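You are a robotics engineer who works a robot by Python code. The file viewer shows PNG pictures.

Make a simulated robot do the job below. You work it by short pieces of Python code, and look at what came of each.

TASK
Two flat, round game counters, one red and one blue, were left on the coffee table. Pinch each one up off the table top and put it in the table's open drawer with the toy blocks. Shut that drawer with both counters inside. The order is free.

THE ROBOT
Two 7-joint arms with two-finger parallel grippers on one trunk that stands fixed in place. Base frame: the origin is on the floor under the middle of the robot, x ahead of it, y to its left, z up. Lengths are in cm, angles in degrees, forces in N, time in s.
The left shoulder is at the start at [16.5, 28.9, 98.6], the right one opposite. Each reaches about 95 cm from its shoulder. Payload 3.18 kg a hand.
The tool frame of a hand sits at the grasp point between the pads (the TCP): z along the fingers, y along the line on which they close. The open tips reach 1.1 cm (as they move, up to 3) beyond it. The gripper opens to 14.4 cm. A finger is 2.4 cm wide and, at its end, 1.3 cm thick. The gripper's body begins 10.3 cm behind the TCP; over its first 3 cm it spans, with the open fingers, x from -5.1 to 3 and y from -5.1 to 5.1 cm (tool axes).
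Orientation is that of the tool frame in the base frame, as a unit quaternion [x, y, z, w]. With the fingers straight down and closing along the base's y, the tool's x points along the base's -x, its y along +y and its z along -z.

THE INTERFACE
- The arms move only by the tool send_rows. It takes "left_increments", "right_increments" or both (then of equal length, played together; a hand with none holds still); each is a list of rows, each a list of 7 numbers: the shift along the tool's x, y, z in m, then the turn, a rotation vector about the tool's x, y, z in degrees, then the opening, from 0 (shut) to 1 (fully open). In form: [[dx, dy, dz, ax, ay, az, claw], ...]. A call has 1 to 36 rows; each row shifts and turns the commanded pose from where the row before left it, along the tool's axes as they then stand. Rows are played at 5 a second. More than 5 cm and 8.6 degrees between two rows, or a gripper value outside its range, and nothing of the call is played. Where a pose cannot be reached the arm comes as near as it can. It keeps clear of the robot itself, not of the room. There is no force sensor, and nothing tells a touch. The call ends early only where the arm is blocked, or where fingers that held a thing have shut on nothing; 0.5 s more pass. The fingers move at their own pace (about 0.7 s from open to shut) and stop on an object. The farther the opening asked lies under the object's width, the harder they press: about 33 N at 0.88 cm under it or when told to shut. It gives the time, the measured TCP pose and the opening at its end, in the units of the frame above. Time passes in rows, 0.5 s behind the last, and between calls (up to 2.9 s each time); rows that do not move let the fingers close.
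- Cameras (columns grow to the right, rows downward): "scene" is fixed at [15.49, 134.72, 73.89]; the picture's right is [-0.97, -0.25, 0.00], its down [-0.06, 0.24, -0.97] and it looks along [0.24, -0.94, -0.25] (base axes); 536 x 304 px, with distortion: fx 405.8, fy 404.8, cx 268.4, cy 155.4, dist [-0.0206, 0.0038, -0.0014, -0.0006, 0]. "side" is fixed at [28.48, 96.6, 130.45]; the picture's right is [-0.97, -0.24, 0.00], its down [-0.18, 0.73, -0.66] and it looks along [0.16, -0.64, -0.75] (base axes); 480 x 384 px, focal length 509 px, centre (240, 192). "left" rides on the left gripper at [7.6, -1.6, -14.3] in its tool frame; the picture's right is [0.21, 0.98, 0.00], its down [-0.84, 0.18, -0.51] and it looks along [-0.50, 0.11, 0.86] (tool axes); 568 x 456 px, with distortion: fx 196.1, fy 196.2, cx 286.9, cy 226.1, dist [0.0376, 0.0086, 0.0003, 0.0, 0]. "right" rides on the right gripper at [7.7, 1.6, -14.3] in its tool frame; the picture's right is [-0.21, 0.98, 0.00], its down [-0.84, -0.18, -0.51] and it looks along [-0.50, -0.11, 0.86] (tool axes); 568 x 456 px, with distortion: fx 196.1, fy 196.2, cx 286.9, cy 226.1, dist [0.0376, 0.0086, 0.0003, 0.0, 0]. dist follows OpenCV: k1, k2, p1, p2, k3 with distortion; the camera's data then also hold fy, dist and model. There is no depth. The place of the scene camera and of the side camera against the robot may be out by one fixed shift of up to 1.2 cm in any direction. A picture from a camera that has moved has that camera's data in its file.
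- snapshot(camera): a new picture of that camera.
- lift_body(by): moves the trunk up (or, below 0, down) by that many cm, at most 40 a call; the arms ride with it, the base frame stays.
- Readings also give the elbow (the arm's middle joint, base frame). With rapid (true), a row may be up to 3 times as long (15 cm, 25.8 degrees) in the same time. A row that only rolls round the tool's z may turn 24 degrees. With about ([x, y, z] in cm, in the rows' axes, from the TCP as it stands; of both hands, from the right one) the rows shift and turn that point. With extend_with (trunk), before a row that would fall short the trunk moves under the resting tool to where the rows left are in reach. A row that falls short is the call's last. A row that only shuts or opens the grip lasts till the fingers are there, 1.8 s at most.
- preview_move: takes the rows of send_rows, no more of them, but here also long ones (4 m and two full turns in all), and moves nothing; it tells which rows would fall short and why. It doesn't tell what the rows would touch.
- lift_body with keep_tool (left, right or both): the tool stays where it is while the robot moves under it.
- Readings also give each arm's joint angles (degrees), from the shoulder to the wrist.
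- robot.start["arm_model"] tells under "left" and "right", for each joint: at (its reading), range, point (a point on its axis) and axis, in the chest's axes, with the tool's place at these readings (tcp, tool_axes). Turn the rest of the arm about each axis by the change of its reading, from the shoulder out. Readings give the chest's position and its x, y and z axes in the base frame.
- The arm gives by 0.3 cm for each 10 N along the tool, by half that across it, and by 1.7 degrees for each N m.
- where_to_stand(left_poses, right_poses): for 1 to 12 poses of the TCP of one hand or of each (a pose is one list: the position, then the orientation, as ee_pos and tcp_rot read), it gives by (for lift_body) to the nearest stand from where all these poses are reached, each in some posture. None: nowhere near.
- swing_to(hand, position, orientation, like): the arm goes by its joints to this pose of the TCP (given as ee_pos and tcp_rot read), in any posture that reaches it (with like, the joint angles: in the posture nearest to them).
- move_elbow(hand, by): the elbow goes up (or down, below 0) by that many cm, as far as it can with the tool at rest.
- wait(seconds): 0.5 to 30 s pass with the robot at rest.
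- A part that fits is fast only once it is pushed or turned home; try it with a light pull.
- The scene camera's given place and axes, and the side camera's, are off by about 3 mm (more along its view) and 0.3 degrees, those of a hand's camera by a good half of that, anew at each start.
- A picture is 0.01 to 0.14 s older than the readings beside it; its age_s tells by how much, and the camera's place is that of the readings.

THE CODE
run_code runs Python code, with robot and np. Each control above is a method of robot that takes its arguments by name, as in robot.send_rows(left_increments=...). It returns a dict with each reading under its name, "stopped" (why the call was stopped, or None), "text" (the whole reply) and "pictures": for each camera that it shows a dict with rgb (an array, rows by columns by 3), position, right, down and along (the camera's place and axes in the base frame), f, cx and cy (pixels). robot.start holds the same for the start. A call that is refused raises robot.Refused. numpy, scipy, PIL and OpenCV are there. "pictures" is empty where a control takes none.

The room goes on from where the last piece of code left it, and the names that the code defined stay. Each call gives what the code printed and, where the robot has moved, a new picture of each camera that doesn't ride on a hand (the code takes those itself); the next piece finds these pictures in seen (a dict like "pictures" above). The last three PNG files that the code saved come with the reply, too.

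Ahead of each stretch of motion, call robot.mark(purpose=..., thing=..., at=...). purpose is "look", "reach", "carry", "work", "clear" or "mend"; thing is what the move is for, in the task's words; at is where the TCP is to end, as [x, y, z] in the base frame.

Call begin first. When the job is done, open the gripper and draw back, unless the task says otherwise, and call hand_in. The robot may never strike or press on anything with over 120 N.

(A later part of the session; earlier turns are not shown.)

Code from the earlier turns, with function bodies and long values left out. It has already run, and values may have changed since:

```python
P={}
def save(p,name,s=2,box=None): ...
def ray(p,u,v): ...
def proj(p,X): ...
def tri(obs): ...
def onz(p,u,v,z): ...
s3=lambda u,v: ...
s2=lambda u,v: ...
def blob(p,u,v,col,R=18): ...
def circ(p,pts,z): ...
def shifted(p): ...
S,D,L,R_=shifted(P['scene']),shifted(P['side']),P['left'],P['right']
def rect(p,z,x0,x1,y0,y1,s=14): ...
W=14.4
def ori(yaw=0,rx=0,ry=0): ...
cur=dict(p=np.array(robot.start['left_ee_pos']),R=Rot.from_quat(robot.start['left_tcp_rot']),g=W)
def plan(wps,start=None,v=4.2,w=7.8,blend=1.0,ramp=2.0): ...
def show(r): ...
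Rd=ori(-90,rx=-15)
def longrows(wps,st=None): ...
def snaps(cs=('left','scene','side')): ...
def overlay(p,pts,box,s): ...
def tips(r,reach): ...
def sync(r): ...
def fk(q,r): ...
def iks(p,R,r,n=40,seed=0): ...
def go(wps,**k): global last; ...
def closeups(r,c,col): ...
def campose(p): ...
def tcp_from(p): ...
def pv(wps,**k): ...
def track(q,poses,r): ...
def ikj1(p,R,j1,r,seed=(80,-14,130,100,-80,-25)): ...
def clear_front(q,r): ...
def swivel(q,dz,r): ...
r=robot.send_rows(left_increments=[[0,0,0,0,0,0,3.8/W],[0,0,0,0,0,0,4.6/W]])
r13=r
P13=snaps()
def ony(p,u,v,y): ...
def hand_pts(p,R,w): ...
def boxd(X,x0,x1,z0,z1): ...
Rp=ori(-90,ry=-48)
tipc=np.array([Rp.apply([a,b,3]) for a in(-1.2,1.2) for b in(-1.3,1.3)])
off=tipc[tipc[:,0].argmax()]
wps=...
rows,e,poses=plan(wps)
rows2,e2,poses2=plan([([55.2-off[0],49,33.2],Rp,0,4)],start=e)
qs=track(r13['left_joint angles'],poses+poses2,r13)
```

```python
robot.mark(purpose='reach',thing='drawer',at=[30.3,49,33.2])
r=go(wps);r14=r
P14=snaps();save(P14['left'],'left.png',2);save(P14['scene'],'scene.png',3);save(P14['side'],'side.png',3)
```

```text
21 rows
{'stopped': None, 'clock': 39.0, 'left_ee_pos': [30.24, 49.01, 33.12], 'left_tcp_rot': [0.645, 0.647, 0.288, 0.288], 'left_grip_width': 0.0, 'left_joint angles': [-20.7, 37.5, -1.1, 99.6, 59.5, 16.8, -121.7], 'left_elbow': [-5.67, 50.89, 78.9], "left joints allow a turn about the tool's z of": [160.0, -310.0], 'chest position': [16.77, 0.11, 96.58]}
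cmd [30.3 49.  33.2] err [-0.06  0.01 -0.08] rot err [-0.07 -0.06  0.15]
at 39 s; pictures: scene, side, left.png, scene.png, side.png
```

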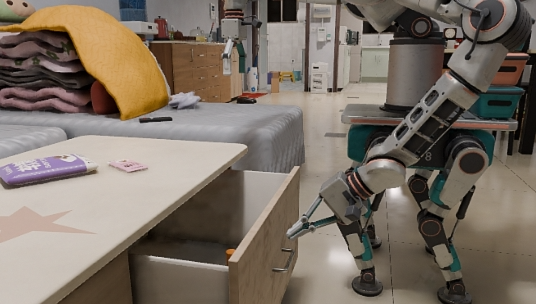

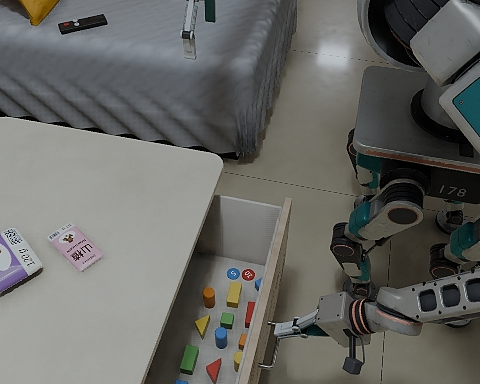

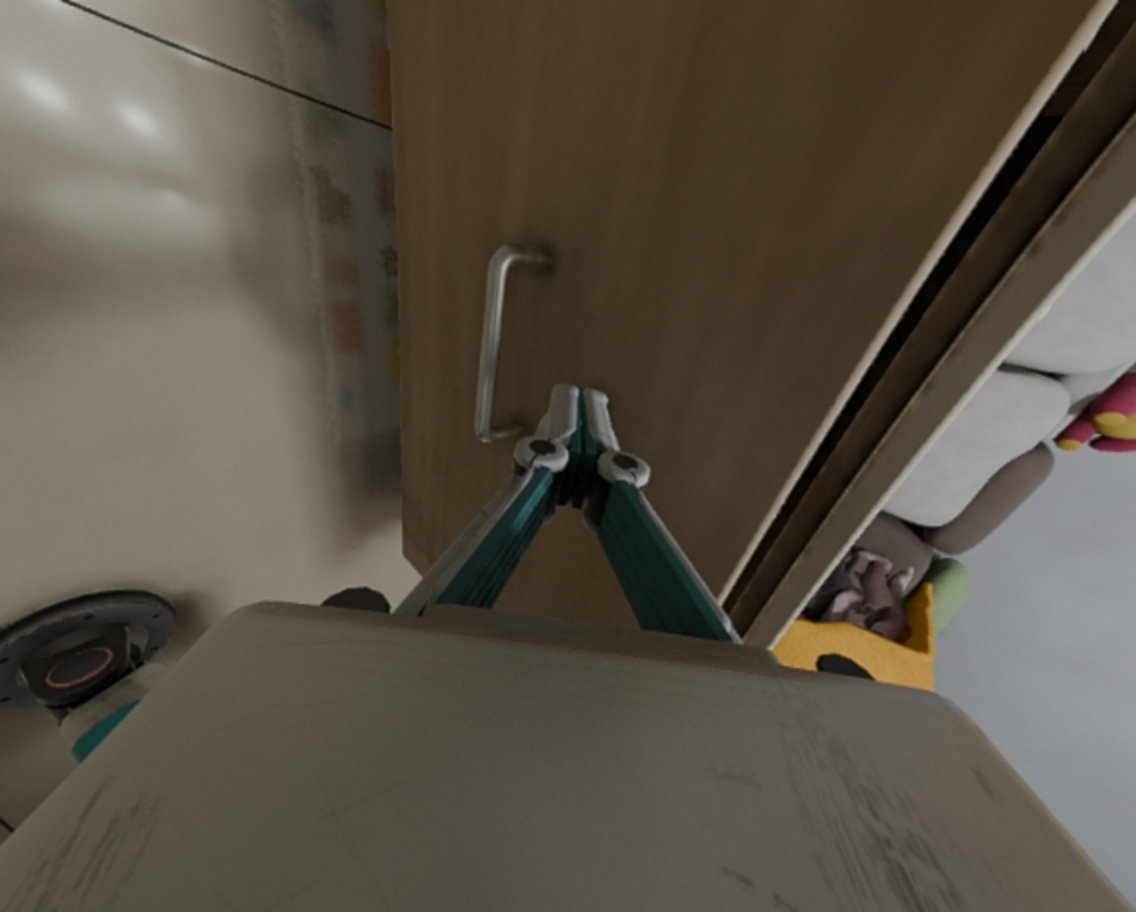

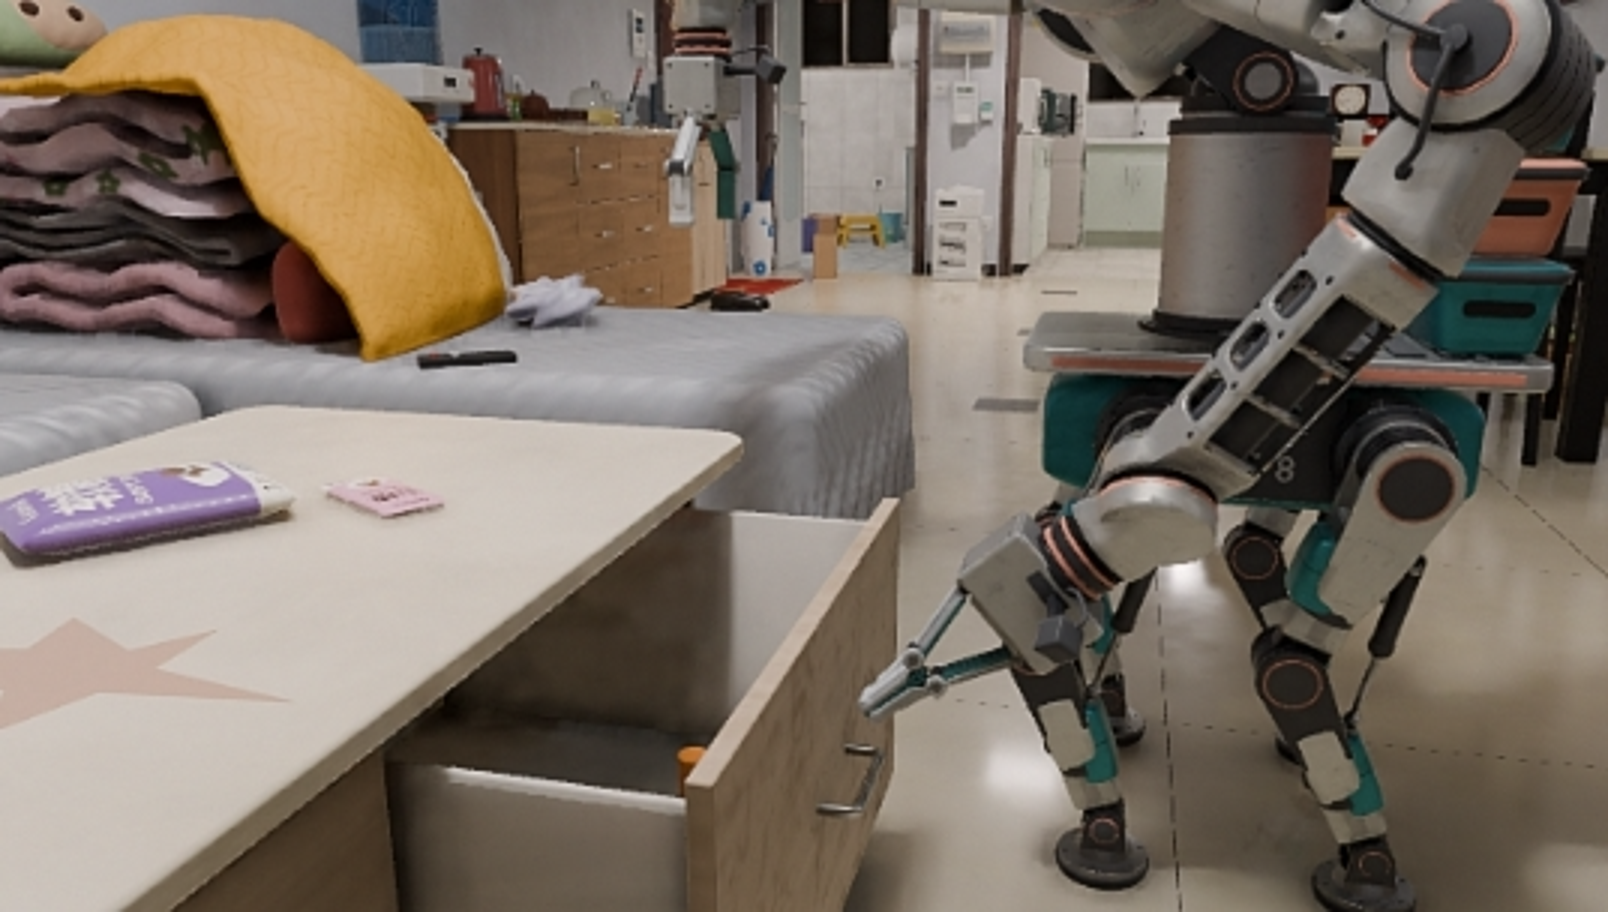

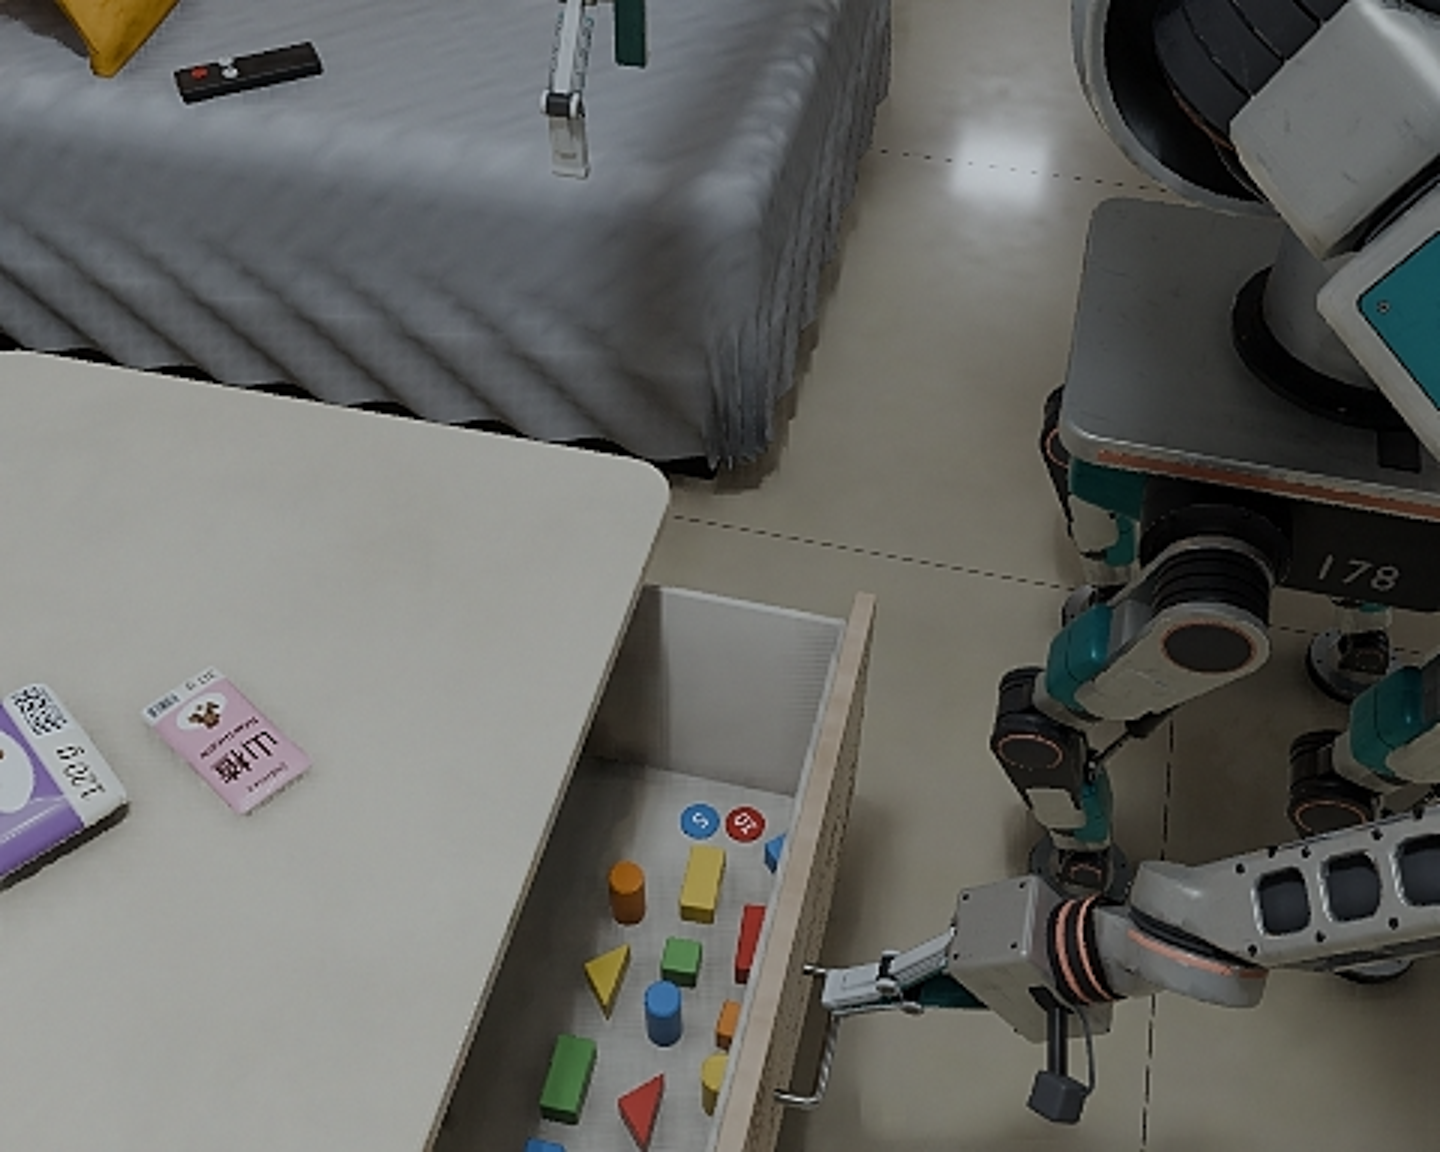

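```python
robot.mark(purpose='work',thing='drawer',at=[52.3,49,33.2])
r=go([([33,49,33.2],Rp,0,0.8),([50,49,33.2],Rp,0,1.5),([52.3,49,33.2],Rp,0,0.6)]);r15=r
P15=snaps();save(P15['left'],'left.png',2);save(P15['scene'],'scene.png',5,(60,120,330,304));save(P15['right'],'right.png',6,(300,40,440,180))
```

```text
21 rows
{'stopped': None, 'clock': 43.4, 'left_ee_pos': [51.65, 49.1, 33.11], 'left_tcp_rot': [0.647, 0.647, 0.285, 0.286], 'left_grip_width': 0.0, 'left_joint angles': [10.7, 18.2, 14.6, 95.3, 54.7, -28.9, -112.3], 'left_elbow': [3.75, 41.04, 64.28], "left joints allow a turn about the tool's z of": [220.0, -60.0], 'chest position': [16.72, 0.11, 96.64]}
cmd [52.3 49.  33.2] err [-0.65  0.1  -0.09] rot err [-0.07  0.38 -0.03]
Traceback (most recent call last):
  File "code35", line 4, in <module>
    P15=snaps();save(P15['left'],'left.png',2);save(P15['scene'],'scene.png',5,(60,120,330,304));save(P15['right'],'right.png',6,(300,40,440,180))
                                                                                                      ~~~^^^^^^^^^
KeyError: 'right'
at 43 s; pictures: scene, side, left.png, scene.png
```

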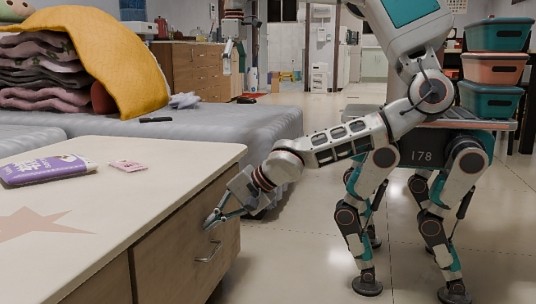

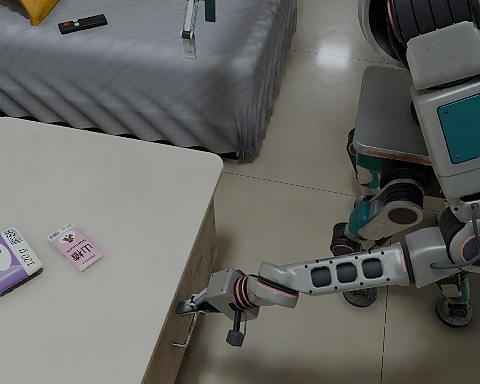

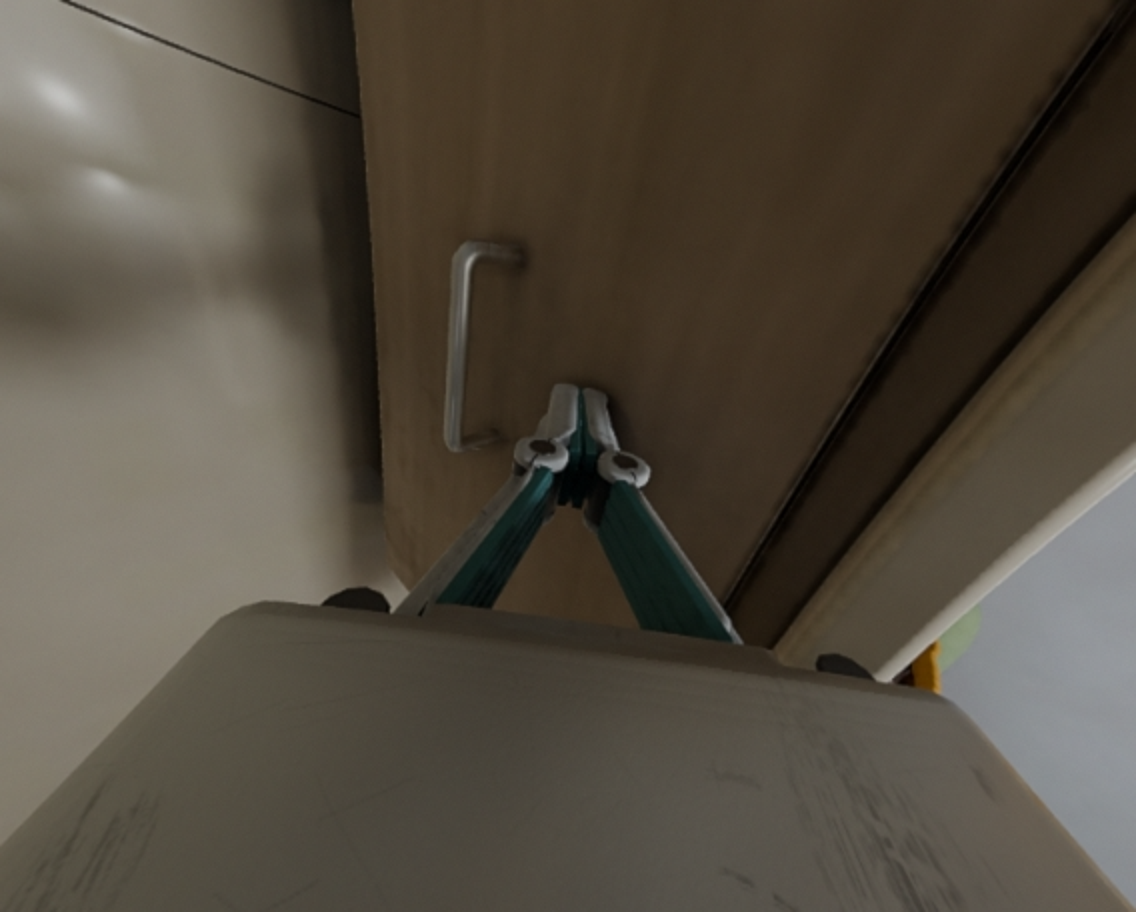

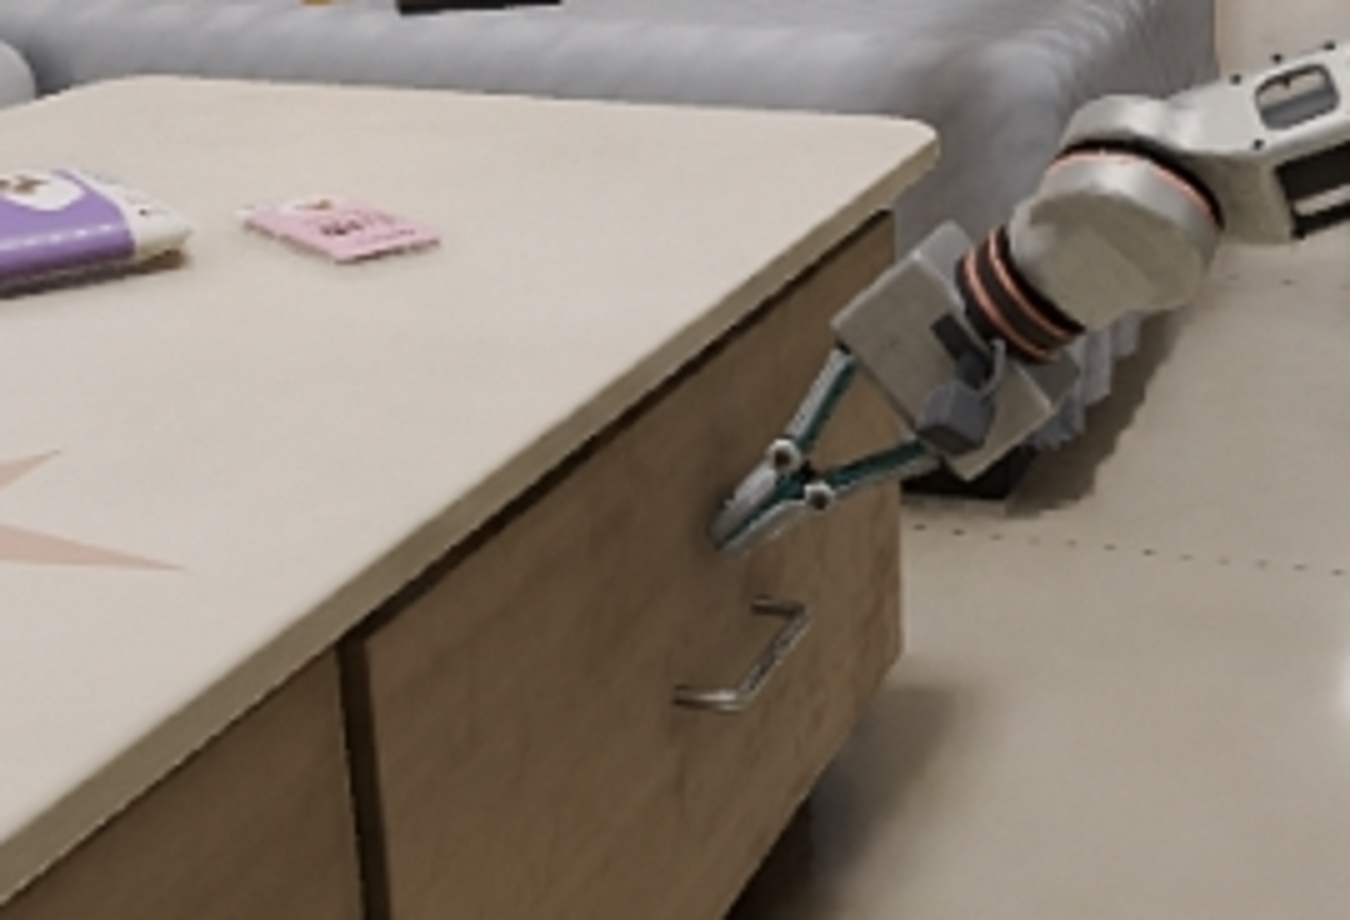

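```python
Q=snaps(('left','right','scene','side'));print(tcp_from(Q['left']))
s5=lambda u,v:((u+.5)/5-.5+60,(v+.5)/5-.5+120)
print('own edge',[ony(S,*s5(u,v),78.5).round(2) for u,v in[(364,645),(388,910)]],'neighbour',[ony(S,*s5(u,v),79).round(2) for u,v in[(337,660),(362,910)]])
print('handle',tri([(S,*s5(738,701)),(D,186,345.5)]),ony(S,*s5(738,701),54.15))
save(np.hstack([P['right']['rgb'][60:200,300:400],Q['right']['rgb'][60:200,300:400]]),'right.png',7)
save(np.clip(np.hstack([P['scene']['rgb'][230:304,100:170],Q['scene']['rgb'][230:304,100:170]])*2.0,0,255),'scene.png',10)
```

```text
(array([51.69, 48.97, 33.03]), array([-0.01,  0.57, -0.07]))
own edge [array([54.47, 78.5 , 40.07]), array([54.56, 78.5 , 29.22])] neighbour [array([55.28, 79.  , 39.62]), array([55.3 , 79.  , 29.42])]
handle (array([50.9 , 54.03, 25.17]), [0.15, 0.15]) [51.01531496 54.15       25.21397258]
at 43 s; pictures: right.png, scene.png
```

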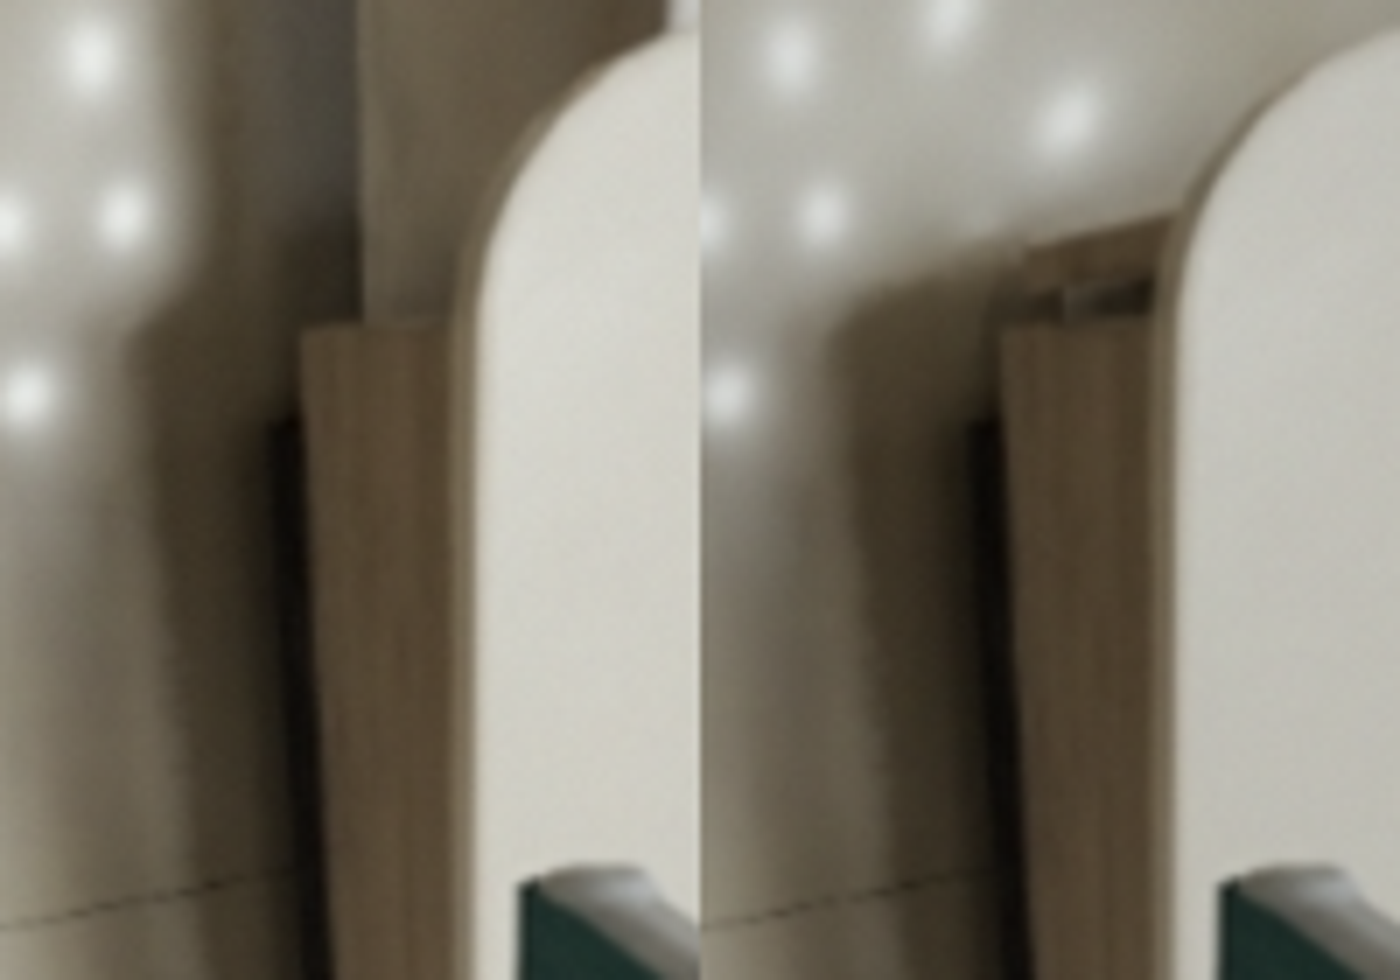

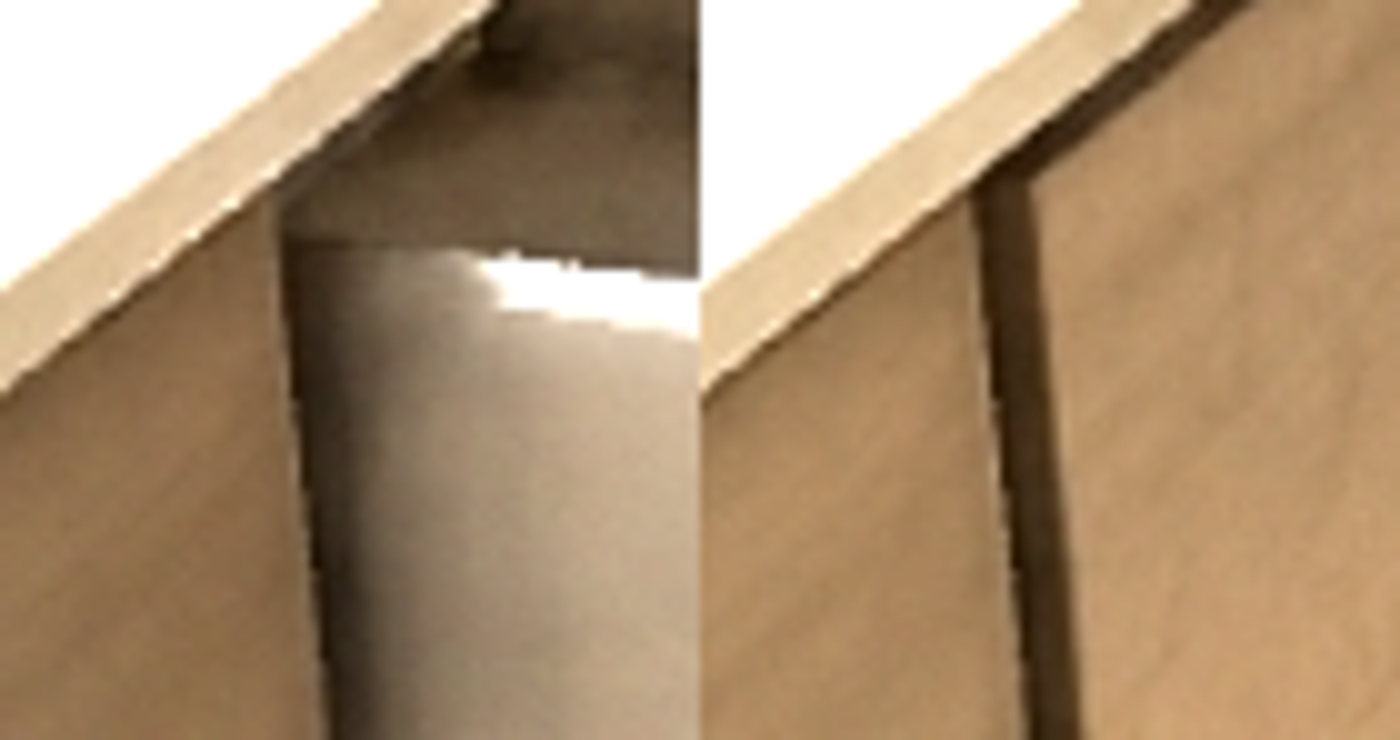

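```python
robot.mark(purpose='work',thing='drawer',at=[52.6,49,33.2])
r=go([([53.35,49,33.2],Rp,0,0.5)]);r16=r
Q2=snaps(('left','right','scene','side'));print(tcp_from(Q2['left']))
save(np.hstack([Q['right']['rgb'][60:200,300:400],Q2['right']['rgb'][60:200,300:400]]),'right.png',7)
save(np.clip(np.hstack([Q['scene']['rgb'][230:304,100:170],Q2['scene']['rgb'][230:304,100:170]])*2.0,0,255),'scene.png',10)
```

```text
5 rows
{'stopped': None, 'clock': 44.6, 'left_ee_pos': [52.57, 48.97, 32.95], 'left_tcp_rot': [0.647, 0.647, 0.285, 0.285], 'left_grip_width': 0.0, 'left_joint angles': [12.2, 17.5, 15.1, 95.0, 54.4, -30.5, -112.3], 'left_elbow': [4.3, 40.73, 63.89], "left joints allow a turn about the tool's z of": [220.0, -60.0], 'chest position': [16.74, 0.1, 96.56]}
cmd [53.35 49.   33.2 ] err [-0.78 -0.03 -0.25] rot err [0.   0.45 0.  ]
(array([52.51, 48.88, 33.15]), array([ 0.02,  0.57, -0.15]))
at 45 s; pictures: scene, side, right.png, scene.png
```

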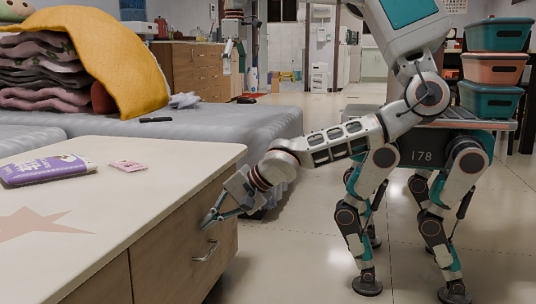

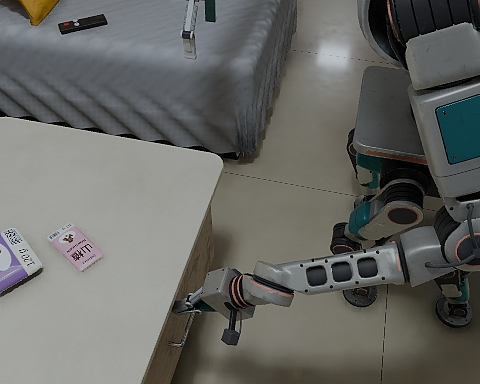

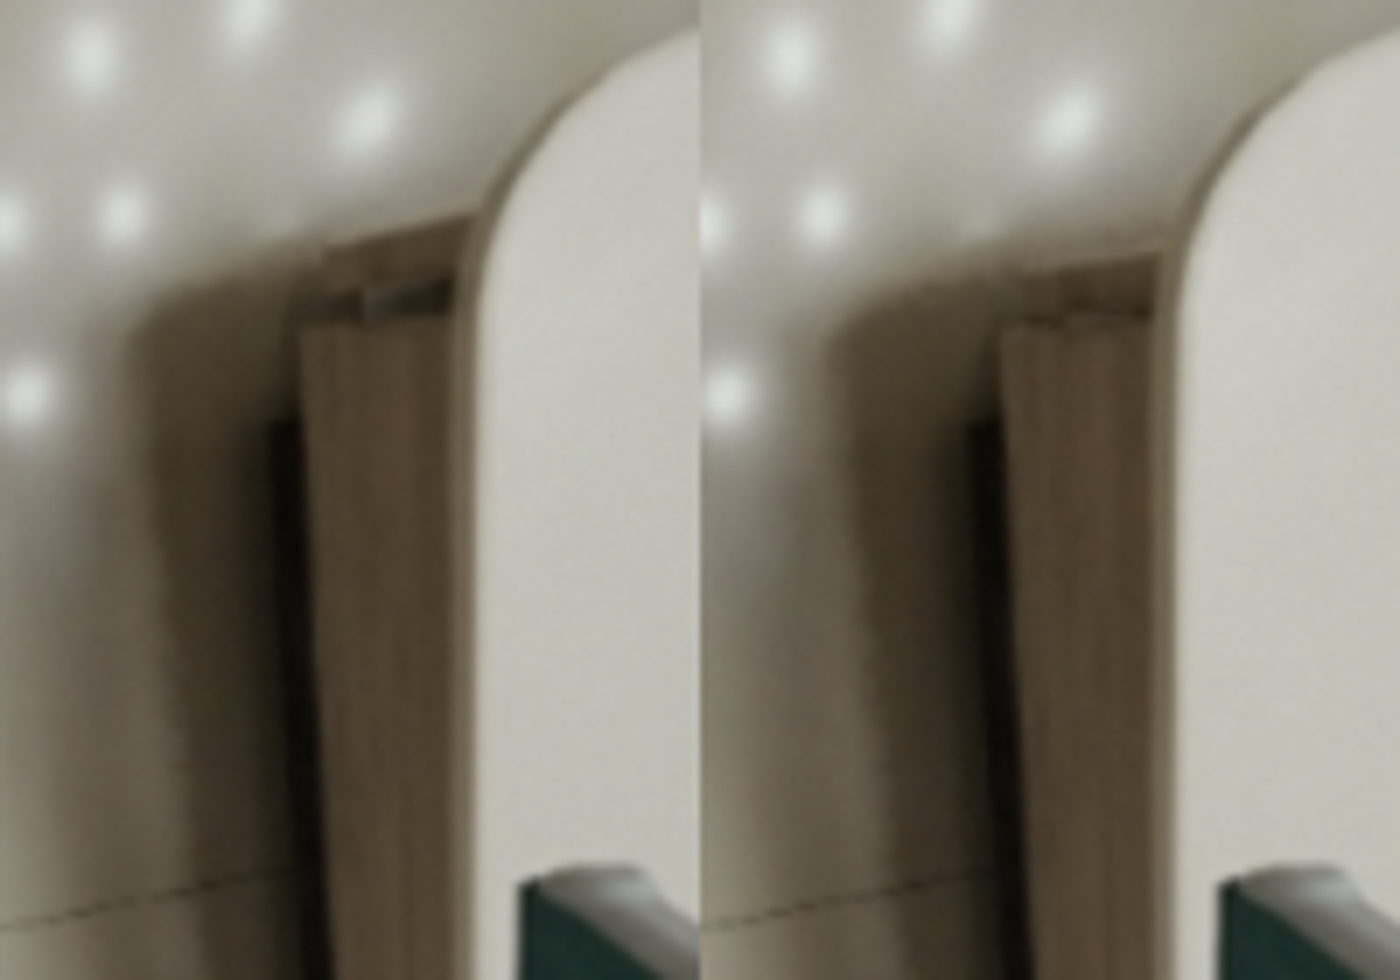

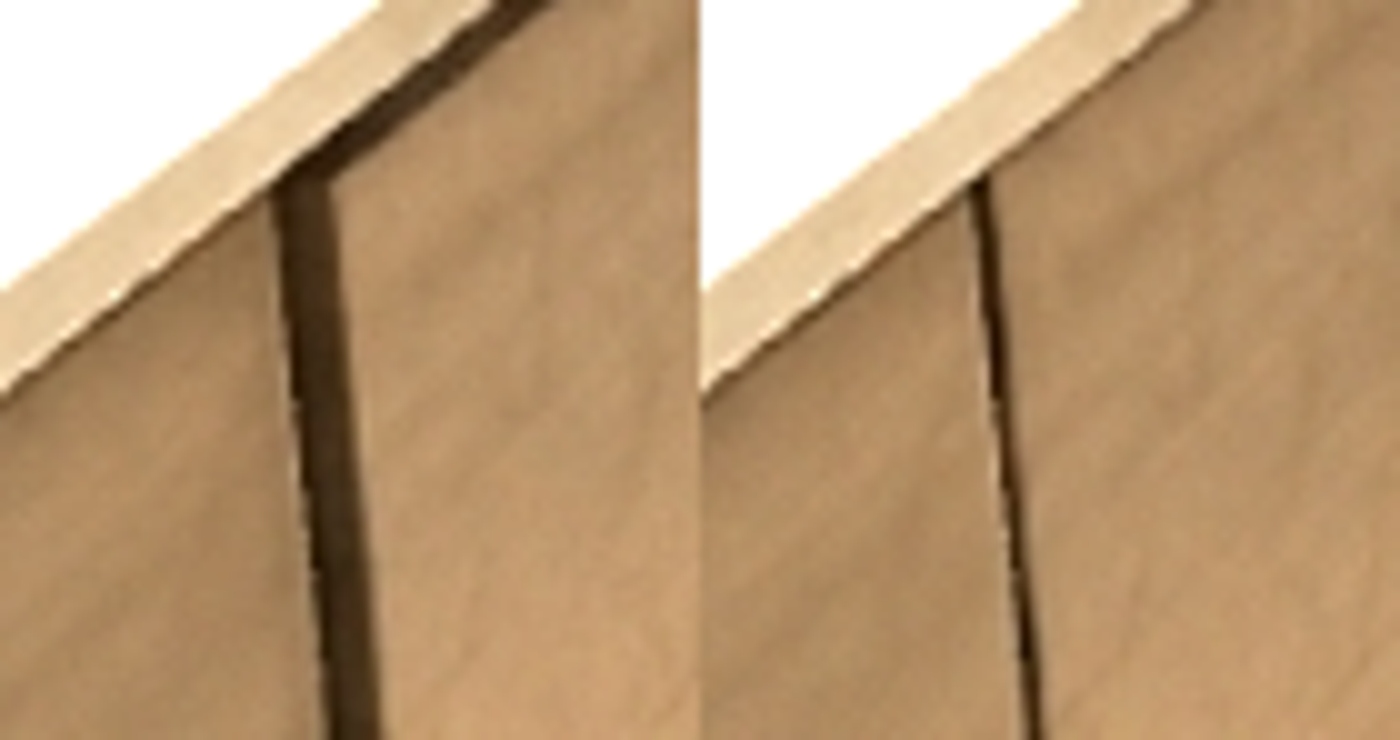

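```python
robot.mark(purpose='clear',thing='drawer',at=[36,49,42])
r=go([([46,49,36],Rp,0,2.8),([36,49,42],Rp,W,2.8)])
Q3=snaps(('left','right','scene','side'))
save(Q3['scene'],'scene.png',3)
save(np.clip(np.hstack([Q2['scene']['rgb'][230:304,100:170],Q3['scene']['rgb'][230:304,100:170]])*2.0,0,255),'a.png',8)
save(np.hstack([P['side']['rgb'],Q3['side']['rgb']]),'side.png',2)
```

```text
9 rows
{'stopped': None, 'clock': 46.9, 'left_ee_pos': [35.87, 49.02, 41.99], 'left_tcp_rot': [0.645, 0.648, 0.287, 0.286], 'left_grip_width': 14.35, 'left_joint angles': [-21.6, 20.4, 21.7, 117.8, 63.4, -18.0, -116.9], 'left_elbow': [-10.59, 42.55, 77.03], "left joints allow a turn about the tool's z of": [230.0, -140.0], 'chest position': [16.77, 0.11, 96.58]}
cmd [36. 49. 42.] err [-0.13  0.02 -0.01] rot err [-0.02  0.2   0.26]
at 47 s; pictures: scene, side, scene.png, a.png, side.png
```

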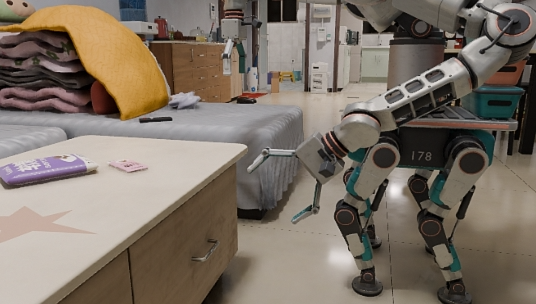

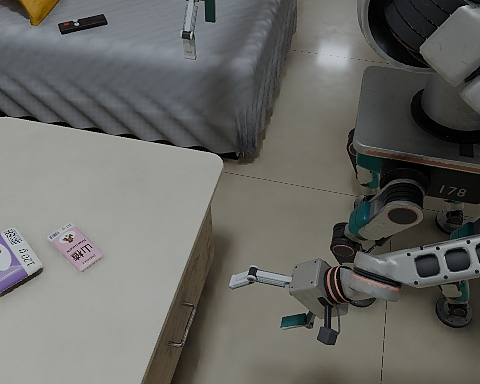

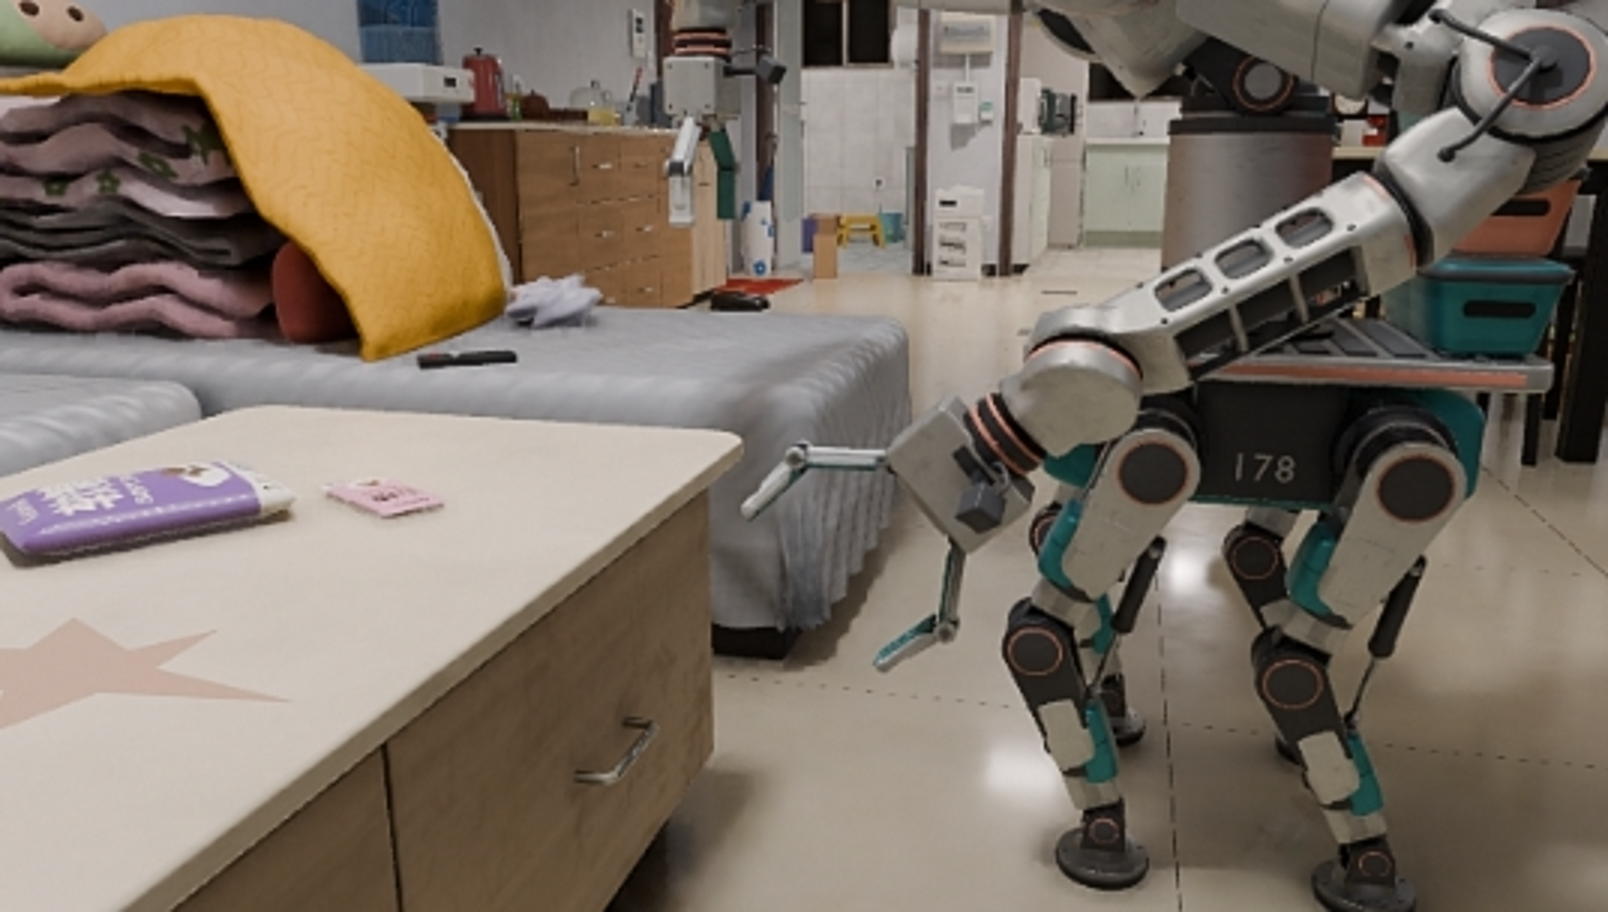

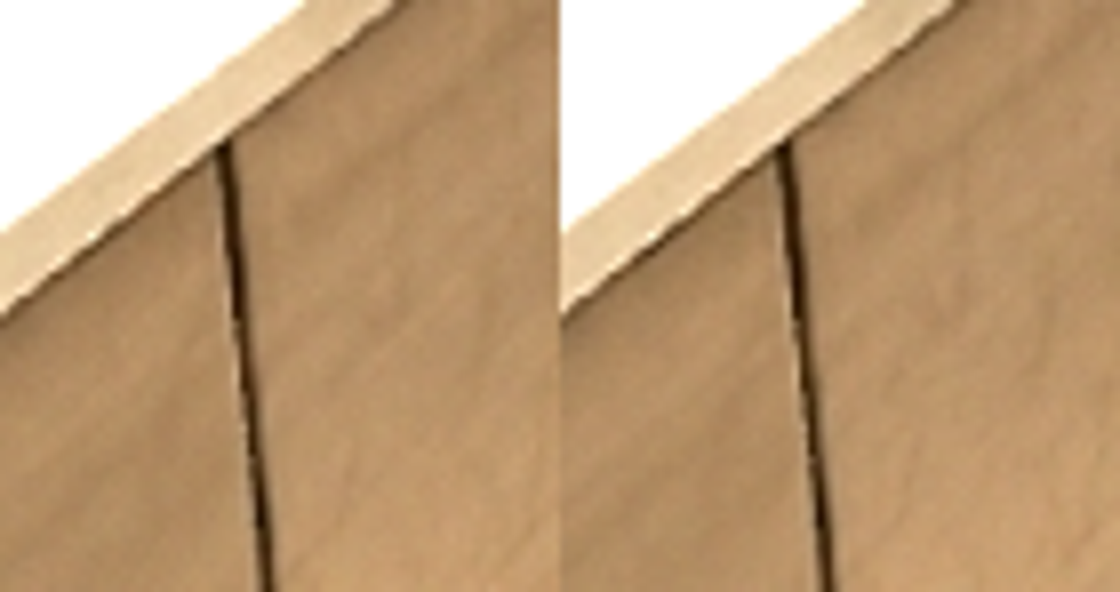

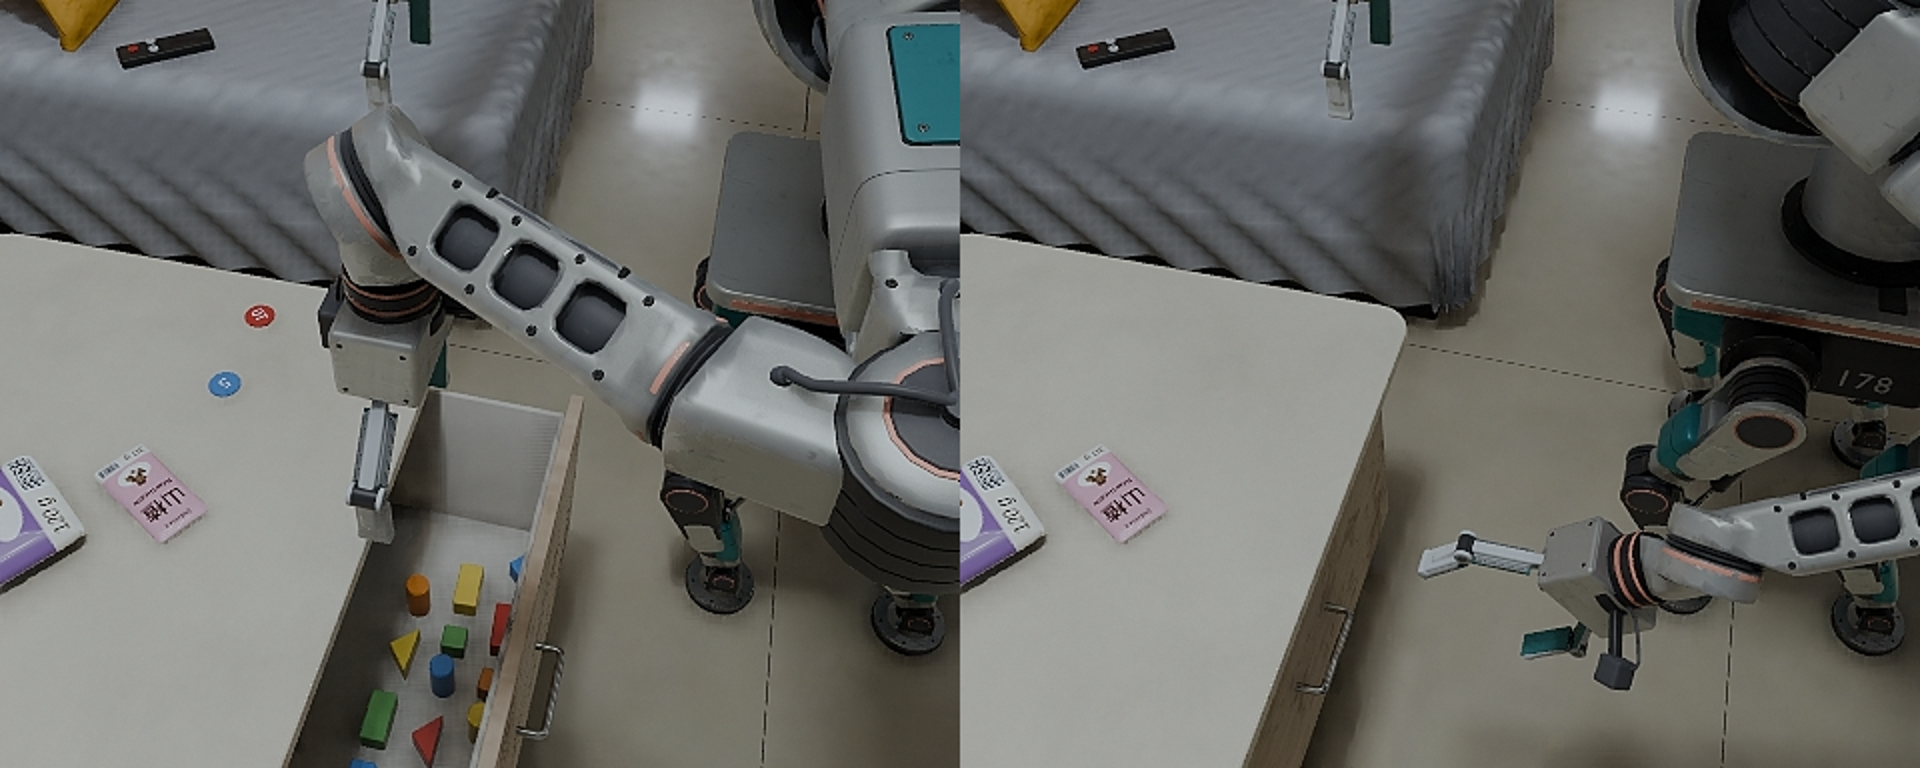

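Request:
hand_in()

```text
Handed in.
```

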